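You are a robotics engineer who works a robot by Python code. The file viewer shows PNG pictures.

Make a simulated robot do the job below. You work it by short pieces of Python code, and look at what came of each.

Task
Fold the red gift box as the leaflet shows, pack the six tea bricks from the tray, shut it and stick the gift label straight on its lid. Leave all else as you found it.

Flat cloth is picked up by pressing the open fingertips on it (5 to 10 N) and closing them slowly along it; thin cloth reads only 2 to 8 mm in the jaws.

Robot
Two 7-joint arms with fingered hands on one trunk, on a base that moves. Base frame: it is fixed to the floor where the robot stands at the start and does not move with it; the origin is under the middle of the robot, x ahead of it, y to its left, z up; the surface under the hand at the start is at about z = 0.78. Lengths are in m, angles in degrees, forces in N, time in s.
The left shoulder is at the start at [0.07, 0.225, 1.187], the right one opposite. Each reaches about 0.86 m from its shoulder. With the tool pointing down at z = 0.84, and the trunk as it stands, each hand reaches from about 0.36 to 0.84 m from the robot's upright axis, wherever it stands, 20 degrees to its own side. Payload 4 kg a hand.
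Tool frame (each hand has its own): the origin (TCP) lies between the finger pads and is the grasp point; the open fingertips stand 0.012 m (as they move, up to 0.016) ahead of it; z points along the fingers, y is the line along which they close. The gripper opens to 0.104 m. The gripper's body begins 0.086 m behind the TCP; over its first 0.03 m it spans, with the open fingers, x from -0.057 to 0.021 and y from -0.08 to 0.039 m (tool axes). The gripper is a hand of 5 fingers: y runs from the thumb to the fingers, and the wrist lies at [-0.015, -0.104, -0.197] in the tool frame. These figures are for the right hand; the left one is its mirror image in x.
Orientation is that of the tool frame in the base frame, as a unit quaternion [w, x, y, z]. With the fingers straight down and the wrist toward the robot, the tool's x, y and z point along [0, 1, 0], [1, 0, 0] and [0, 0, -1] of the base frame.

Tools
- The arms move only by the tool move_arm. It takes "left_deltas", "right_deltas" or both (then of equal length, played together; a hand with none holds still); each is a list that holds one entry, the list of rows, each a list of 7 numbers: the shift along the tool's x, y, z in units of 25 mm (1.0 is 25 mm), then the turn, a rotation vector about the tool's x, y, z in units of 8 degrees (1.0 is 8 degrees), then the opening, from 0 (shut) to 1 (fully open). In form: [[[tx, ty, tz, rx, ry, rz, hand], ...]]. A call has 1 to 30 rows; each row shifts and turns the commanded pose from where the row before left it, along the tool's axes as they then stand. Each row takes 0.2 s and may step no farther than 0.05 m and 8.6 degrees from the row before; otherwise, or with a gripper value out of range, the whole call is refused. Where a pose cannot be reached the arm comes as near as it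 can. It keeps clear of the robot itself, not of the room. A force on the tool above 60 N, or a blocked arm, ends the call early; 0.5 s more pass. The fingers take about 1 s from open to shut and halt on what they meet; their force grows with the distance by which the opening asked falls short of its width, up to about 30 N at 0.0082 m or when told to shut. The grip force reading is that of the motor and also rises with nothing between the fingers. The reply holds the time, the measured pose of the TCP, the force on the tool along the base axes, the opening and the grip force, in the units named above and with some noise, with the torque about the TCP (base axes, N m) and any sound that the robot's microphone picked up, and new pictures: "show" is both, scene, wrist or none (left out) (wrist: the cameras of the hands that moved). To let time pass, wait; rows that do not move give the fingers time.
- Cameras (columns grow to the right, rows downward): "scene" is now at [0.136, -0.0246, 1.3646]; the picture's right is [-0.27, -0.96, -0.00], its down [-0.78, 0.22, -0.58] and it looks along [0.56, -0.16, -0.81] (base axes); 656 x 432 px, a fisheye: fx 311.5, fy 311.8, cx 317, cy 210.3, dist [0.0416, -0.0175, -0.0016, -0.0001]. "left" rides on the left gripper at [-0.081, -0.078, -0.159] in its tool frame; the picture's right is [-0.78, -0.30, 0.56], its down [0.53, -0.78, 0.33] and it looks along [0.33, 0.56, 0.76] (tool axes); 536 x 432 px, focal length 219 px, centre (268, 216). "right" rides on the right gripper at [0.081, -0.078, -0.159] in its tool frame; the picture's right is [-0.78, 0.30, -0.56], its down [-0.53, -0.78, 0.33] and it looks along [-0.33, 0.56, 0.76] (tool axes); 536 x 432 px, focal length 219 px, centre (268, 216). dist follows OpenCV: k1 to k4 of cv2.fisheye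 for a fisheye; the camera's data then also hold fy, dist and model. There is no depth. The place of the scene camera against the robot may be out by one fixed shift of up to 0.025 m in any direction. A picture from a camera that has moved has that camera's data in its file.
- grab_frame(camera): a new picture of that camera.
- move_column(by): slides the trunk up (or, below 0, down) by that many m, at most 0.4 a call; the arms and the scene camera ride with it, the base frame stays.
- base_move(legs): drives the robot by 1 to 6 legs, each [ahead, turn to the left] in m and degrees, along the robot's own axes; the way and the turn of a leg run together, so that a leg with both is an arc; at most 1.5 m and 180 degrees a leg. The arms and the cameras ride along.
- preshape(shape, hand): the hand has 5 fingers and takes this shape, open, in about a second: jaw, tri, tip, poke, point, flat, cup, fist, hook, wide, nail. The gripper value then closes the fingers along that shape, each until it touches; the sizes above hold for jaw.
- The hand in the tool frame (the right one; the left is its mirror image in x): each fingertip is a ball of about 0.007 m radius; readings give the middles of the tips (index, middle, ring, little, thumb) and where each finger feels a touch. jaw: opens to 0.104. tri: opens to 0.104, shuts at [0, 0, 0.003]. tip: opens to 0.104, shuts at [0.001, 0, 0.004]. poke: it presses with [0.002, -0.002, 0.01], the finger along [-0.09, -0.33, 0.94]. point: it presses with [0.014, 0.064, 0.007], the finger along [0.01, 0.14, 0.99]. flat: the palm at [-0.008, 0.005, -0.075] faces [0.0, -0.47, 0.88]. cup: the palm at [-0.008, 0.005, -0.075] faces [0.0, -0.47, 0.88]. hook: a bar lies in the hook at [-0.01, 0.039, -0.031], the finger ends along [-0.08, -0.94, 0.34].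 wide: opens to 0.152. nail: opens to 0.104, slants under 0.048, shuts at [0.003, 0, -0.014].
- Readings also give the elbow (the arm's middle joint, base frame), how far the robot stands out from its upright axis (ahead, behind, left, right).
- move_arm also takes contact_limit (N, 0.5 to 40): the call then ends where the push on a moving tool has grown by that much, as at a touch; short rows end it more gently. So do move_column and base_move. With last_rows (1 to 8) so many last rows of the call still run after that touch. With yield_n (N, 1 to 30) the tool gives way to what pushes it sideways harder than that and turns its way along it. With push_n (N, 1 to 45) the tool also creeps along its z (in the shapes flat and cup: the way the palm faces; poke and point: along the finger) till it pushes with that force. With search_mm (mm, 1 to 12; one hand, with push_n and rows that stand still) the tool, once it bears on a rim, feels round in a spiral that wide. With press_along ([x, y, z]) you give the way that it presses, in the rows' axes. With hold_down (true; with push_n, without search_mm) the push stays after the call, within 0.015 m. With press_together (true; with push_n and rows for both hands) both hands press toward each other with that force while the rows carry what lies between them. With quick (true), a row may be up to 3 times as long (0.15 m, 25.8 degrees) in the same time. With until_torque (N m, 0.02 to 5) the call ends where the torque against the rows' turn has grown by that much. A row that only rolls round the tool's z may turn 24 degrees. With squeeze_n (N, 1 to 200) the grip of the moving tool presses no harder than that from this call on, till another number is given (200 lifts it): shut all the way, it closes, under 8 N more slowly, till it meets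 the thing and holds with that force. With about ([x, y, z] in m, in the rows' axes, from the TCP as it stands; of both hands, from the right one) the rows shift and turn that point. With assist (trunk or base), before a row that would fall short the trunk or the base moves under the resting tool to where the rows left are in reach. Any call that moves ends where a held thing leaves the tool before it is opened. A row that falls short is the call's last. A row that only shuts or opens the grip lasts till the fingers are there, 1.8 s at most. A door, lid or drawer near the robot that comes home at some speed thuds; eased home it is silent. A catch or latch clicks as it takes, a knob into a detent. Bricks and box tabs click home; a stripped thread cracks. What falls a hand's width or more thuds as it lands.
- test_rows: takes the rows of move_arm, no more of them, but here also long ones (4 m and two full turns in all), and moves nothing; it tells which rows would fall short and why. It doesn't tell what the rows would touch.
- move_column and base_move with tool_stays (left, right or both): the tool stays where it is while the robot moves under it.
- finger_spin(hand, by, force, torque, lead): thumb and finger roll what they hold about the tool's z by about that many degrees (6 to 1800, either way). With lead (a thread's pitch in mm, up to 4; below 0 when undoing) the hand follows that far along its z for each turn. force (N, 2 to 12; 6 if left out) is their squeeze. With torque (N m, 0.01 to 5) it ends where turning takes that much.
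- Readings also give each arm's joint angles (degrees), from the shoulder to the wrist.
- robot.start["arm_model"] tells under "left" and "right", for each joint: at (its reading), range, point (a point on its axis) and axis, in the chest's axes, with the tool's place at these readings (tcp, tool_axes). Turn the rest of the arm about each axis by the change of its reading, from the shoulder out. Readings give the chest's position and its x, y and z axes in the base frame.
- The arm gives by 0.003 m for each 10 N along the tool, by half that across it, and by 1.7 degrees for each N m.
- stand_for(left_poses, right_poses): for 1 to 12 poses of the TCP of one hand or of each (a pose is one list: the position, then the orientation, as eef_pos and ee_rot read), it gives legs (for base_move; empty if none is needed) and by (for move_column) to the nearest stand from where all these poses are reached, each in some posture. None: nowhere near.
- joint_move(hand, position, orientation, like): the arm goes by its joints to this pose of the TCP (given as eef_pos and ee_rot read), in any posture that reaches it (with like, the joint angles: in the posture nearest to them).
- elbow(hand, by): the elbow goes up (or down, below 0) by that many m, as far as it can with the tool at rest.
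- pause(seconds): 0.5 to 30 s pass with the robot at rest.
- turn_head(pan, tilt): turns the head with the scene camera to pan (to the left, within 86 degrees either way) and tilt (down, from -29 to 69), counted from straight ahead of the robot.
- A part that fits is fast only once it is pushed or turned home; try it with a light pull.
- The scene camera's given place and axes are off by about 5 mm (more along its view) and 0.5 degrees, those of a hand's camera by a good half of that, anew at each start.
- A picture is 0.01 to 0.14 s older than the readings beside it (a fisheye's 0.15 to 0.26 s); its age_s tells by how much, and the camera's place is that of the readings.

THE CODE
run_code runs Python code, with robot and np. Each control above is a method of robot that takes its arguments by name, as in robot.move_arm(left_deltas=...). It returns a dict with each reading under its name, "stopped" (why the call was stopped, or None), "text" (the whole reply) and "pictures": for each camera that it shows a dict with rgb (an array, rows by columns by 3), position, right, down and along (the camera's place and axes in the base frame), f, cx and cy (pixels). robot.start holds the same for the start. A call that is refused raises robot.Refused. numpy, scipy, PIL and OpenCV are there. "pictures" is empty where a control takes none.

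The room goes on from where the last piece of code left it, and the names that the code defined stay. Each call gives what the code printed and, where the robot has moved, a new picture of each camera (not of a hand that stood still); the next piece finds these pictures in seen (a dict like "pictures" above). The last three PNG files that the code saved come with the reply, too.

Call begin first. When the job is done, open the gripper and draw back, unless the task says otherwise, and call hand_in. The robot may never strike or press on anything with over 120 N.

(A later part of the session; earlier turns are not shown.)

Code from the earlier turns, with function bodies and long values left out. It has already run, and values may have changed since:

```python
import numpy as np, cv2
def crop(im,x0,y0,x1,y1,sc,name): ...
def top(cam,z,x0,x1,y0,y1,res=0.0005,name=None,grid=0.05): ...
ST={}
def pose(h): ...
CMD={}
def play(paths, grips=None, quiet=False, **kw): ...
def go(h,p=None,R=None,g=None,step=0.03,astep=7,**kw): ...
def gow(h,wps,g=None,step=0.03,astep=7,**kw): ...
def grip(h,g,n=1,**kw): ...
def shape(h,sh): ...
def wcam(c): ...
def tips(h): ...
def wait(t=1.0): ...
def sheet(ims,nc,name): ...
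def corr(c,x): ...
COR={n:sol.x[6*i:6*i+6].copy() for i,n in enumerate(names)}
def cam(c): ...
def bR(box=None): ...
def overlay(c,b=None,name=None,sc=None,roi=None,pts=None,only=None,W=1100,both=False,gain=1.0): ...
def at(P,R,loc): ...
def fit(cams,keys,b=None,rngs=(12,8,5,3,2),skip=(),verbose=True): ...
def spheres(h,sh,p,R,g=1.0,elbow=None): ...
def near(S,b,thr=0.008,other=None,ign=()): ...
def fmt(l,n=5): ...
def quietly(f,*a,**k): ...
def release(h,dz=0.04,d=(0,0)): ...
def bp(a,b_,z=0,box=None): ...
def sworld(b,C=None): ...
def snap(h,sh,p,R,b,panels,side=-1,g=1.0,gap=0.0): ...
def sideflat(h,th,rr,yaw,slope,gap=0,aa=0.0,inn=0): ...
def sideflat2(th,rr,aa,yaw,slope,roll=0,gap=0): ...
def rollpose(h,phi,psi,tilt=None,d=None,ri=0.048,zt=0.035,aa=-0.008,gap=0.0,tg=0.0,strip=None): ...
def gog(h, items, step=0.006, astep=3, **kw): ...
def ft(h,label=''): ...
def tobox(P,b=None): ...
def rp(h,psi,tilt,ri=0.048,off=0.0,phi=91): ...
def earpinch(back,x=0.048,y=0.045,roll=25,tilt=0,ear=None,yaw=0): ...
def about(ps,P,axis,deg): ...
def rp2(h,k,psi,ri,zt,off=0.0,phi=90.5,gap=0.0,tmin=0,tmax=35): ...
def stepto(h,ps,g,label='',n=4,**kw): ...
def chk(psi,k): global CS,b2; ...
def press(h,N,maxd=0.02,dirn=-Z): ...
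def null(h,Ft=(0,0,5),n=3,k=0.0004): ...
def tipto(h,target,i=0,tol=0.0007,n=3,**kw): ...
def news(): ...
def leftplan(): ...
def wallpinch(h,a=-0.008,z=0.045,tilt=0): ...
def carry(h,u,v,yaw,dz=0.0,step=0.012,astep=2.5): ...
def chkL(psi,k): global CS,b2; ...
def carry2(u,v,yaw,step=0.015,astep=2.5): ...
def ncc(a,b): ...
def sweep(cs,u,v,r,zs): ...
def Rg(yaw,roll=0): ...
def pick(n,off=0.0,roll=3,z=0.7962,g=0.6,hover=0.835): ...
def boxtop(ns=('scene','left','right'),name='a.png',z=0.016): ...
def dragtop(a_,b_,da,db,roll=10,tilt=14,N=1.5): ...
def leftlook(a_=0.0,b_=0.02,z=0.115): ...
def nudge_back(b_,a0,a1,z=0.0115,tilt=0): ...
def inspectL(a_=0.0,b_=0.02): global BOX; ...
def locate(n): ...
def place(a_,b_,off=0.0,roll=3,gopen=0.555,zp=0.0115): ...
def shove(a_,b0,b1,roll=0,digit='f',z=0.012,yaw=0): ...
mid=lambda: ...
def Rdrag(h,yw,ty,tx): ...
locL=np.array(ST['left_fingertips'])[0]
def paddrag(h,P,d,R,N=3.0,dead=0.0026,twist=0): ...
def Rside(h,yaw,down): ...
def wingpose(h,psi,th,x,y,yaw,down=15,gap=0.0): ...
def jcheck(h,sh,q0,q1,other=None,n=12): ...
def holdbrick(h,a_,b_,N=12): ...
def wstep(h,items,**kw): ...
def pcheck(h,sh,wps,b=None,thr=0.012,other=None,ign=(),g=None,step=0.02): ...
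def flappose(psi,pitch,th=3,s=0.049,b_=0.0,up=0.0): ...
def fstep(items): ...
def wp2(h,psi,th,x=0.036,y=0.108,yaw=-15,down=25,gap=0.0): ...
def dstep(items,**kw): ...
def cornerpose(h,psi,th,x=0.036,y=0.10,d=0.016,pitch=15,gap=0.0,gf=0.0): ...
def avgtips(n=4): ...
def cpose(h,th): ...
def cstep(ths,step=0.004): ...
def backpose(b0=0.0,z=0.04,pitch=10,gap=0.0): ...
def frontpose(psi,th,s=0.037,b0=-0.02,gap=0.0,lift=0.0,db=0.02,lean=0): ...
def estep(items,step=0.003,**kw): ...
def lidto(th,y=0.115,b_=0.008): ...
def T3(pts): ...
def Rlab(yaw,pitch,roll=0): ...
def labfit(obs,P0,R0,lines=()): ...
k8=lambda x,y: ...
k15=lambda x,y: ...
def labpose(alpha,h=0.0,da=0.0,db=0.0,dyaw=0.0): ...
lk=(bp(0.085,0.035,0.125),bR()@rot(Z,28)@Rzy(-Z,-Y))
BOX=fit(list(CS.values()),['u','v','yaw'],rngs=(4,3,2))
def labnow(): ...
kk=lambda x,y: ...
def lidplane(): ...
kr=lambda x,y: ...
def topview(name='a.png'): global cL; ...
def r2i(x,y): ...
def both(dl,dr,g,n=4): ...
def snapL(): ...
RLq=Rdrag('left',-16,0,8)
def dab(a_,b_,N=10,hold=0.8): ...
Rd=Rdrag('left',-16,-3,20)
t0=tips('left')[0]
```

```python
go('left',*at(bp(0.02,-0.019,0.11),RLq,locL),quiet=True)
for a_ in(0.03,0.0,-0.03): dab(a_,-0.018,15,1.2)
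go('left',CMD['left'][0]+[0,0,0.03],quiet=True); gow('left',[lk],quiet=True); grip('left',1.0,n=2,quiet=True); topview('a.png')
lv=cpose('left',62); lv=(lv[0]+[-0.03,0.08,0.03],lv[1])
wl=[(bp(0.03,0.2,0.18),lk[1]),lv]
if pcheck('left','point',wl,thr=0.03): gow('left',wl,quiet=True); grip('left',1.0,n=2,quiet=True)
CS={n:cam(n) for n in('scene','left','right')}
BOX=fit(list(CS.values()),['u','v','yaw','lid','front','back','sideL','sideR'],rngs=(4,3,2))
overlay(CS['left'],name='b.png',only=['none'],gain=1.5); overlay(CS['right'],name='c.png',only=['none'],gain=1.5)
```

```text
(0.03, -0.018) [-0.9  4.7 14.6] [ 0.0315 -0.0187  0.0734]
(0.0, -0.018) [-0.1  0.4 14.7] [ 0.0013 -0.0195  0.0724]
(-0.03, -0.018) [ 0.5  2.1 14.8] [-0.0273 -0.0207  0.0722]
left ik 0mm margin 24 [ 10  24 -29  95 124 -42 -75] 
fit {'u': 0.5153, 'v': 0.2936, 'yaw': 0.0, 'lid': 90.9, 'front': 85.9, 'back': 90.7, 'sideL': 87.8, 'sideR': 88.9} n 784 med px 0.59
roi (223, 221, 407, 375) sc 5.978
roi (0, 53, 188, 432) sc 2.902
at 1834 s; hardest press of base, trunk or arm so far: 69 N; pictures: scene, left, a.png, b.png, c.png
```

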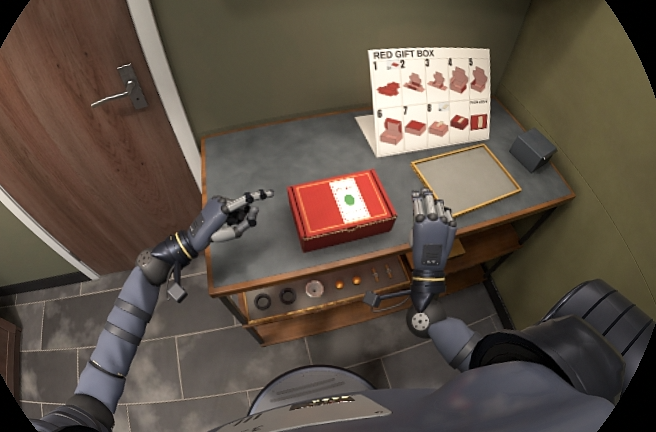

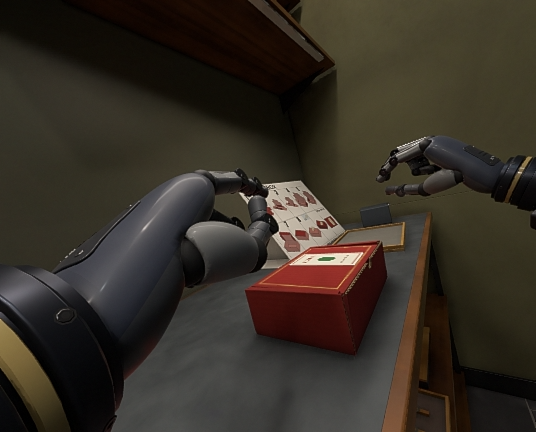

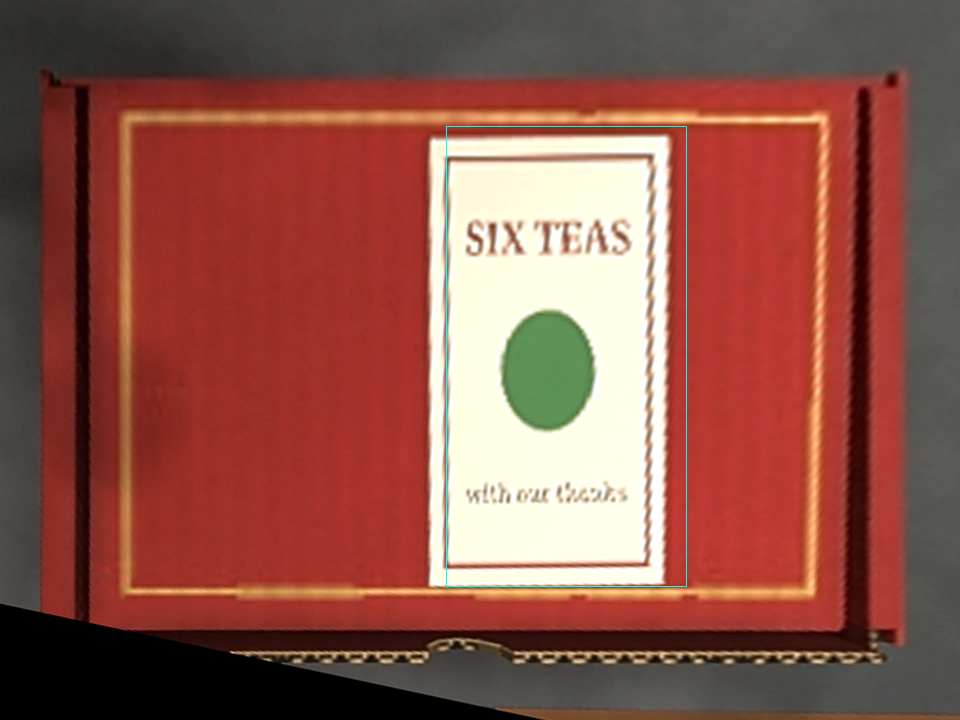

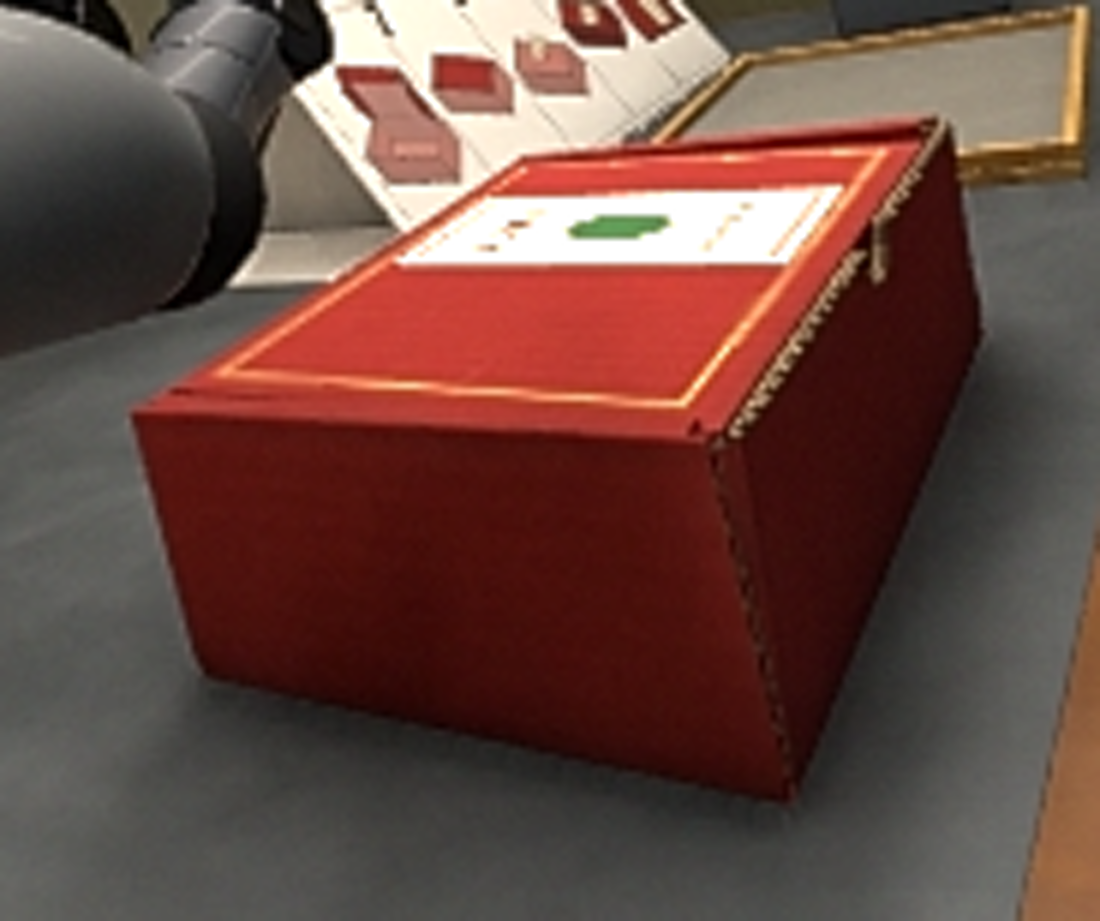

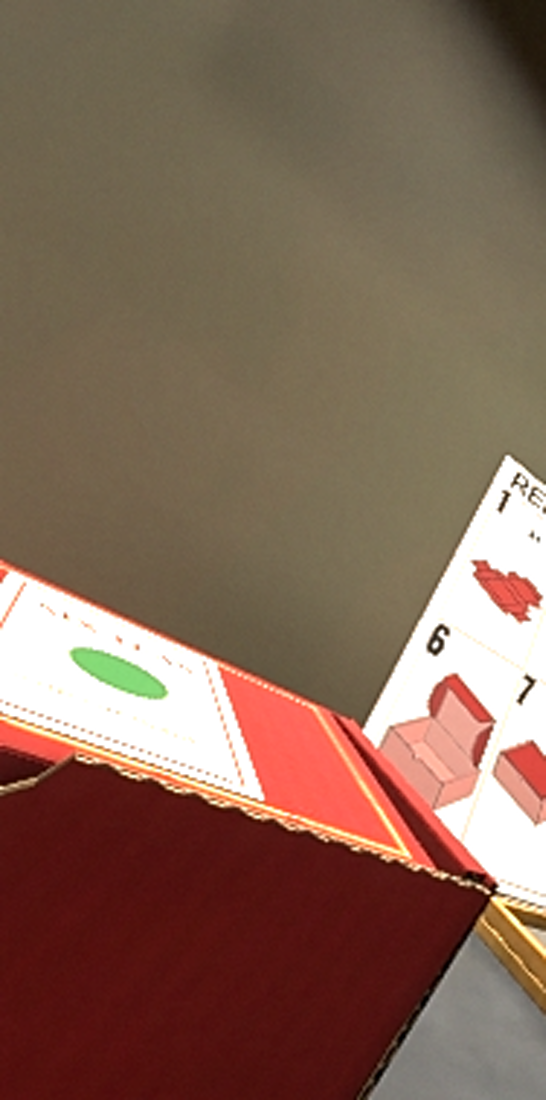

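```python
go('left',CMD['left'][0]+[-0.04,0.08,0.10],quiet=True)
go('right',CMD['right'][0]+[0.0,-0.09,0.10],quiet=True)
shape('left','jaw'); shape('right','jaw')
quietly(wait,20.0); news()
s=cam('scene'); s0=corr(wcam(robot.start['pictures']['scene']),COR['scene'])
ims=[top(c,0.785,0.38,0.92,-0.52,0.63,res=0.001,grid=0.1) for c in(s0,s)]
sheet(ims,1,'a.png'); crop(s,270,150,420,270,7,'b.png')
print(ST['text'].split('\n')[-2:],ST['left_opening'],ST['right_opening'])
```

```text
t=1837.5 | L p=[0.4231 0.5545 1.0201] F=[-0.1  0.2  0.3] op=0.0940 err=[0.4 1.3 2.2] 0.5deg
t=1838.4 | R p=[0.4115 0.0859 1.0498] F=[-0.2  0.5  0.3] op=0.0980 err=[ 0.5  1.7 -2. ] 0.6deg
['hardest press of base, trunk or arm so far: 69 N', 'stops so far: 4'] 0.0962 0.0979
at 1859 s; hardest press of base, trunk or arm so far: 69 N; pictures: scene, right, left, a.png, b.png
```

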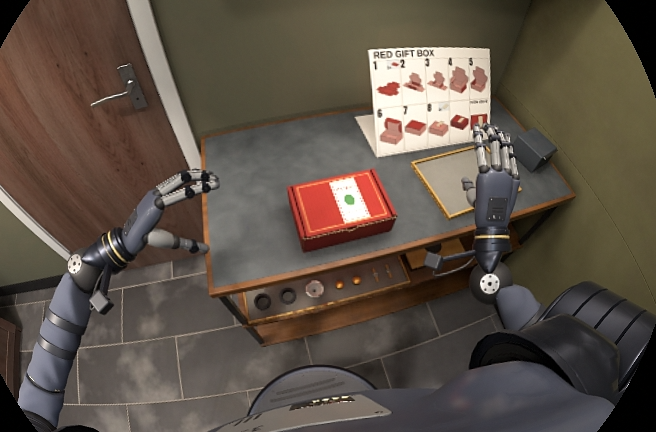

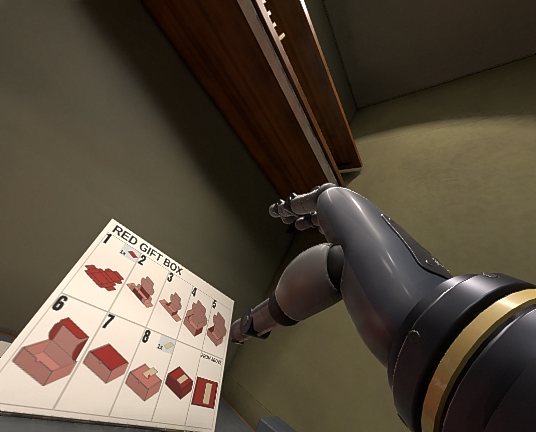

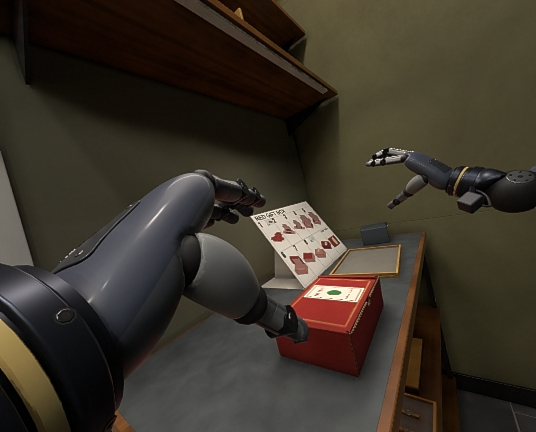

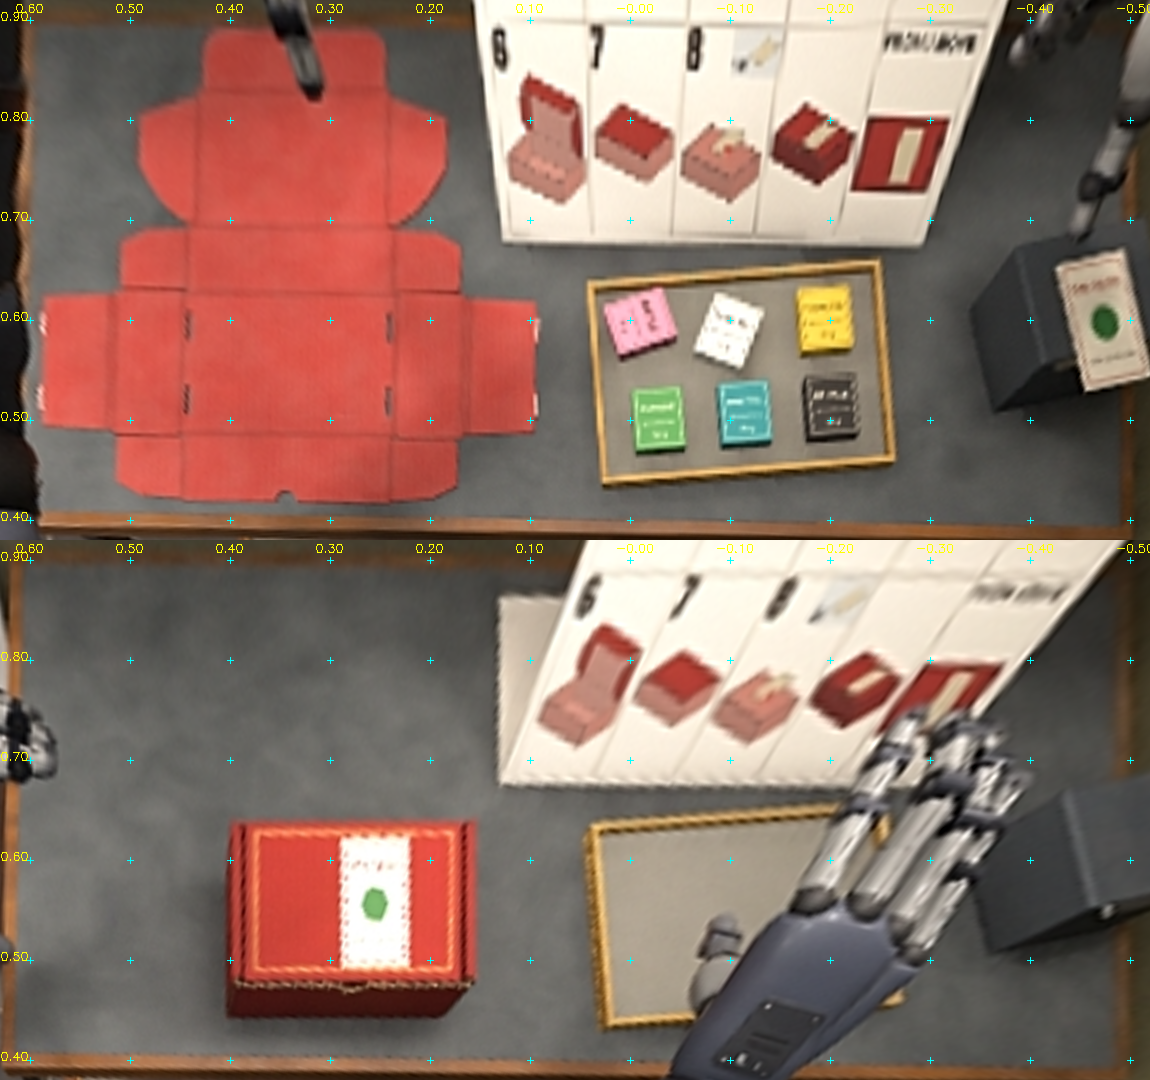

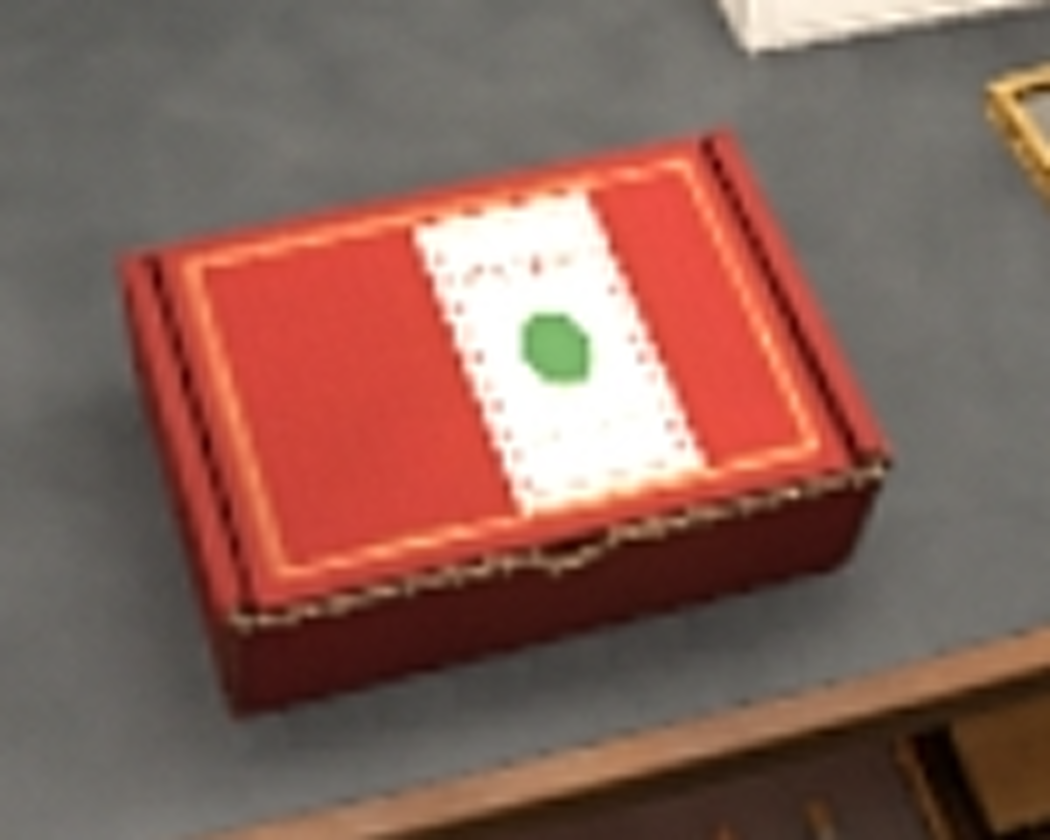

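Request:
hand_in()

```text
Handed in.
```

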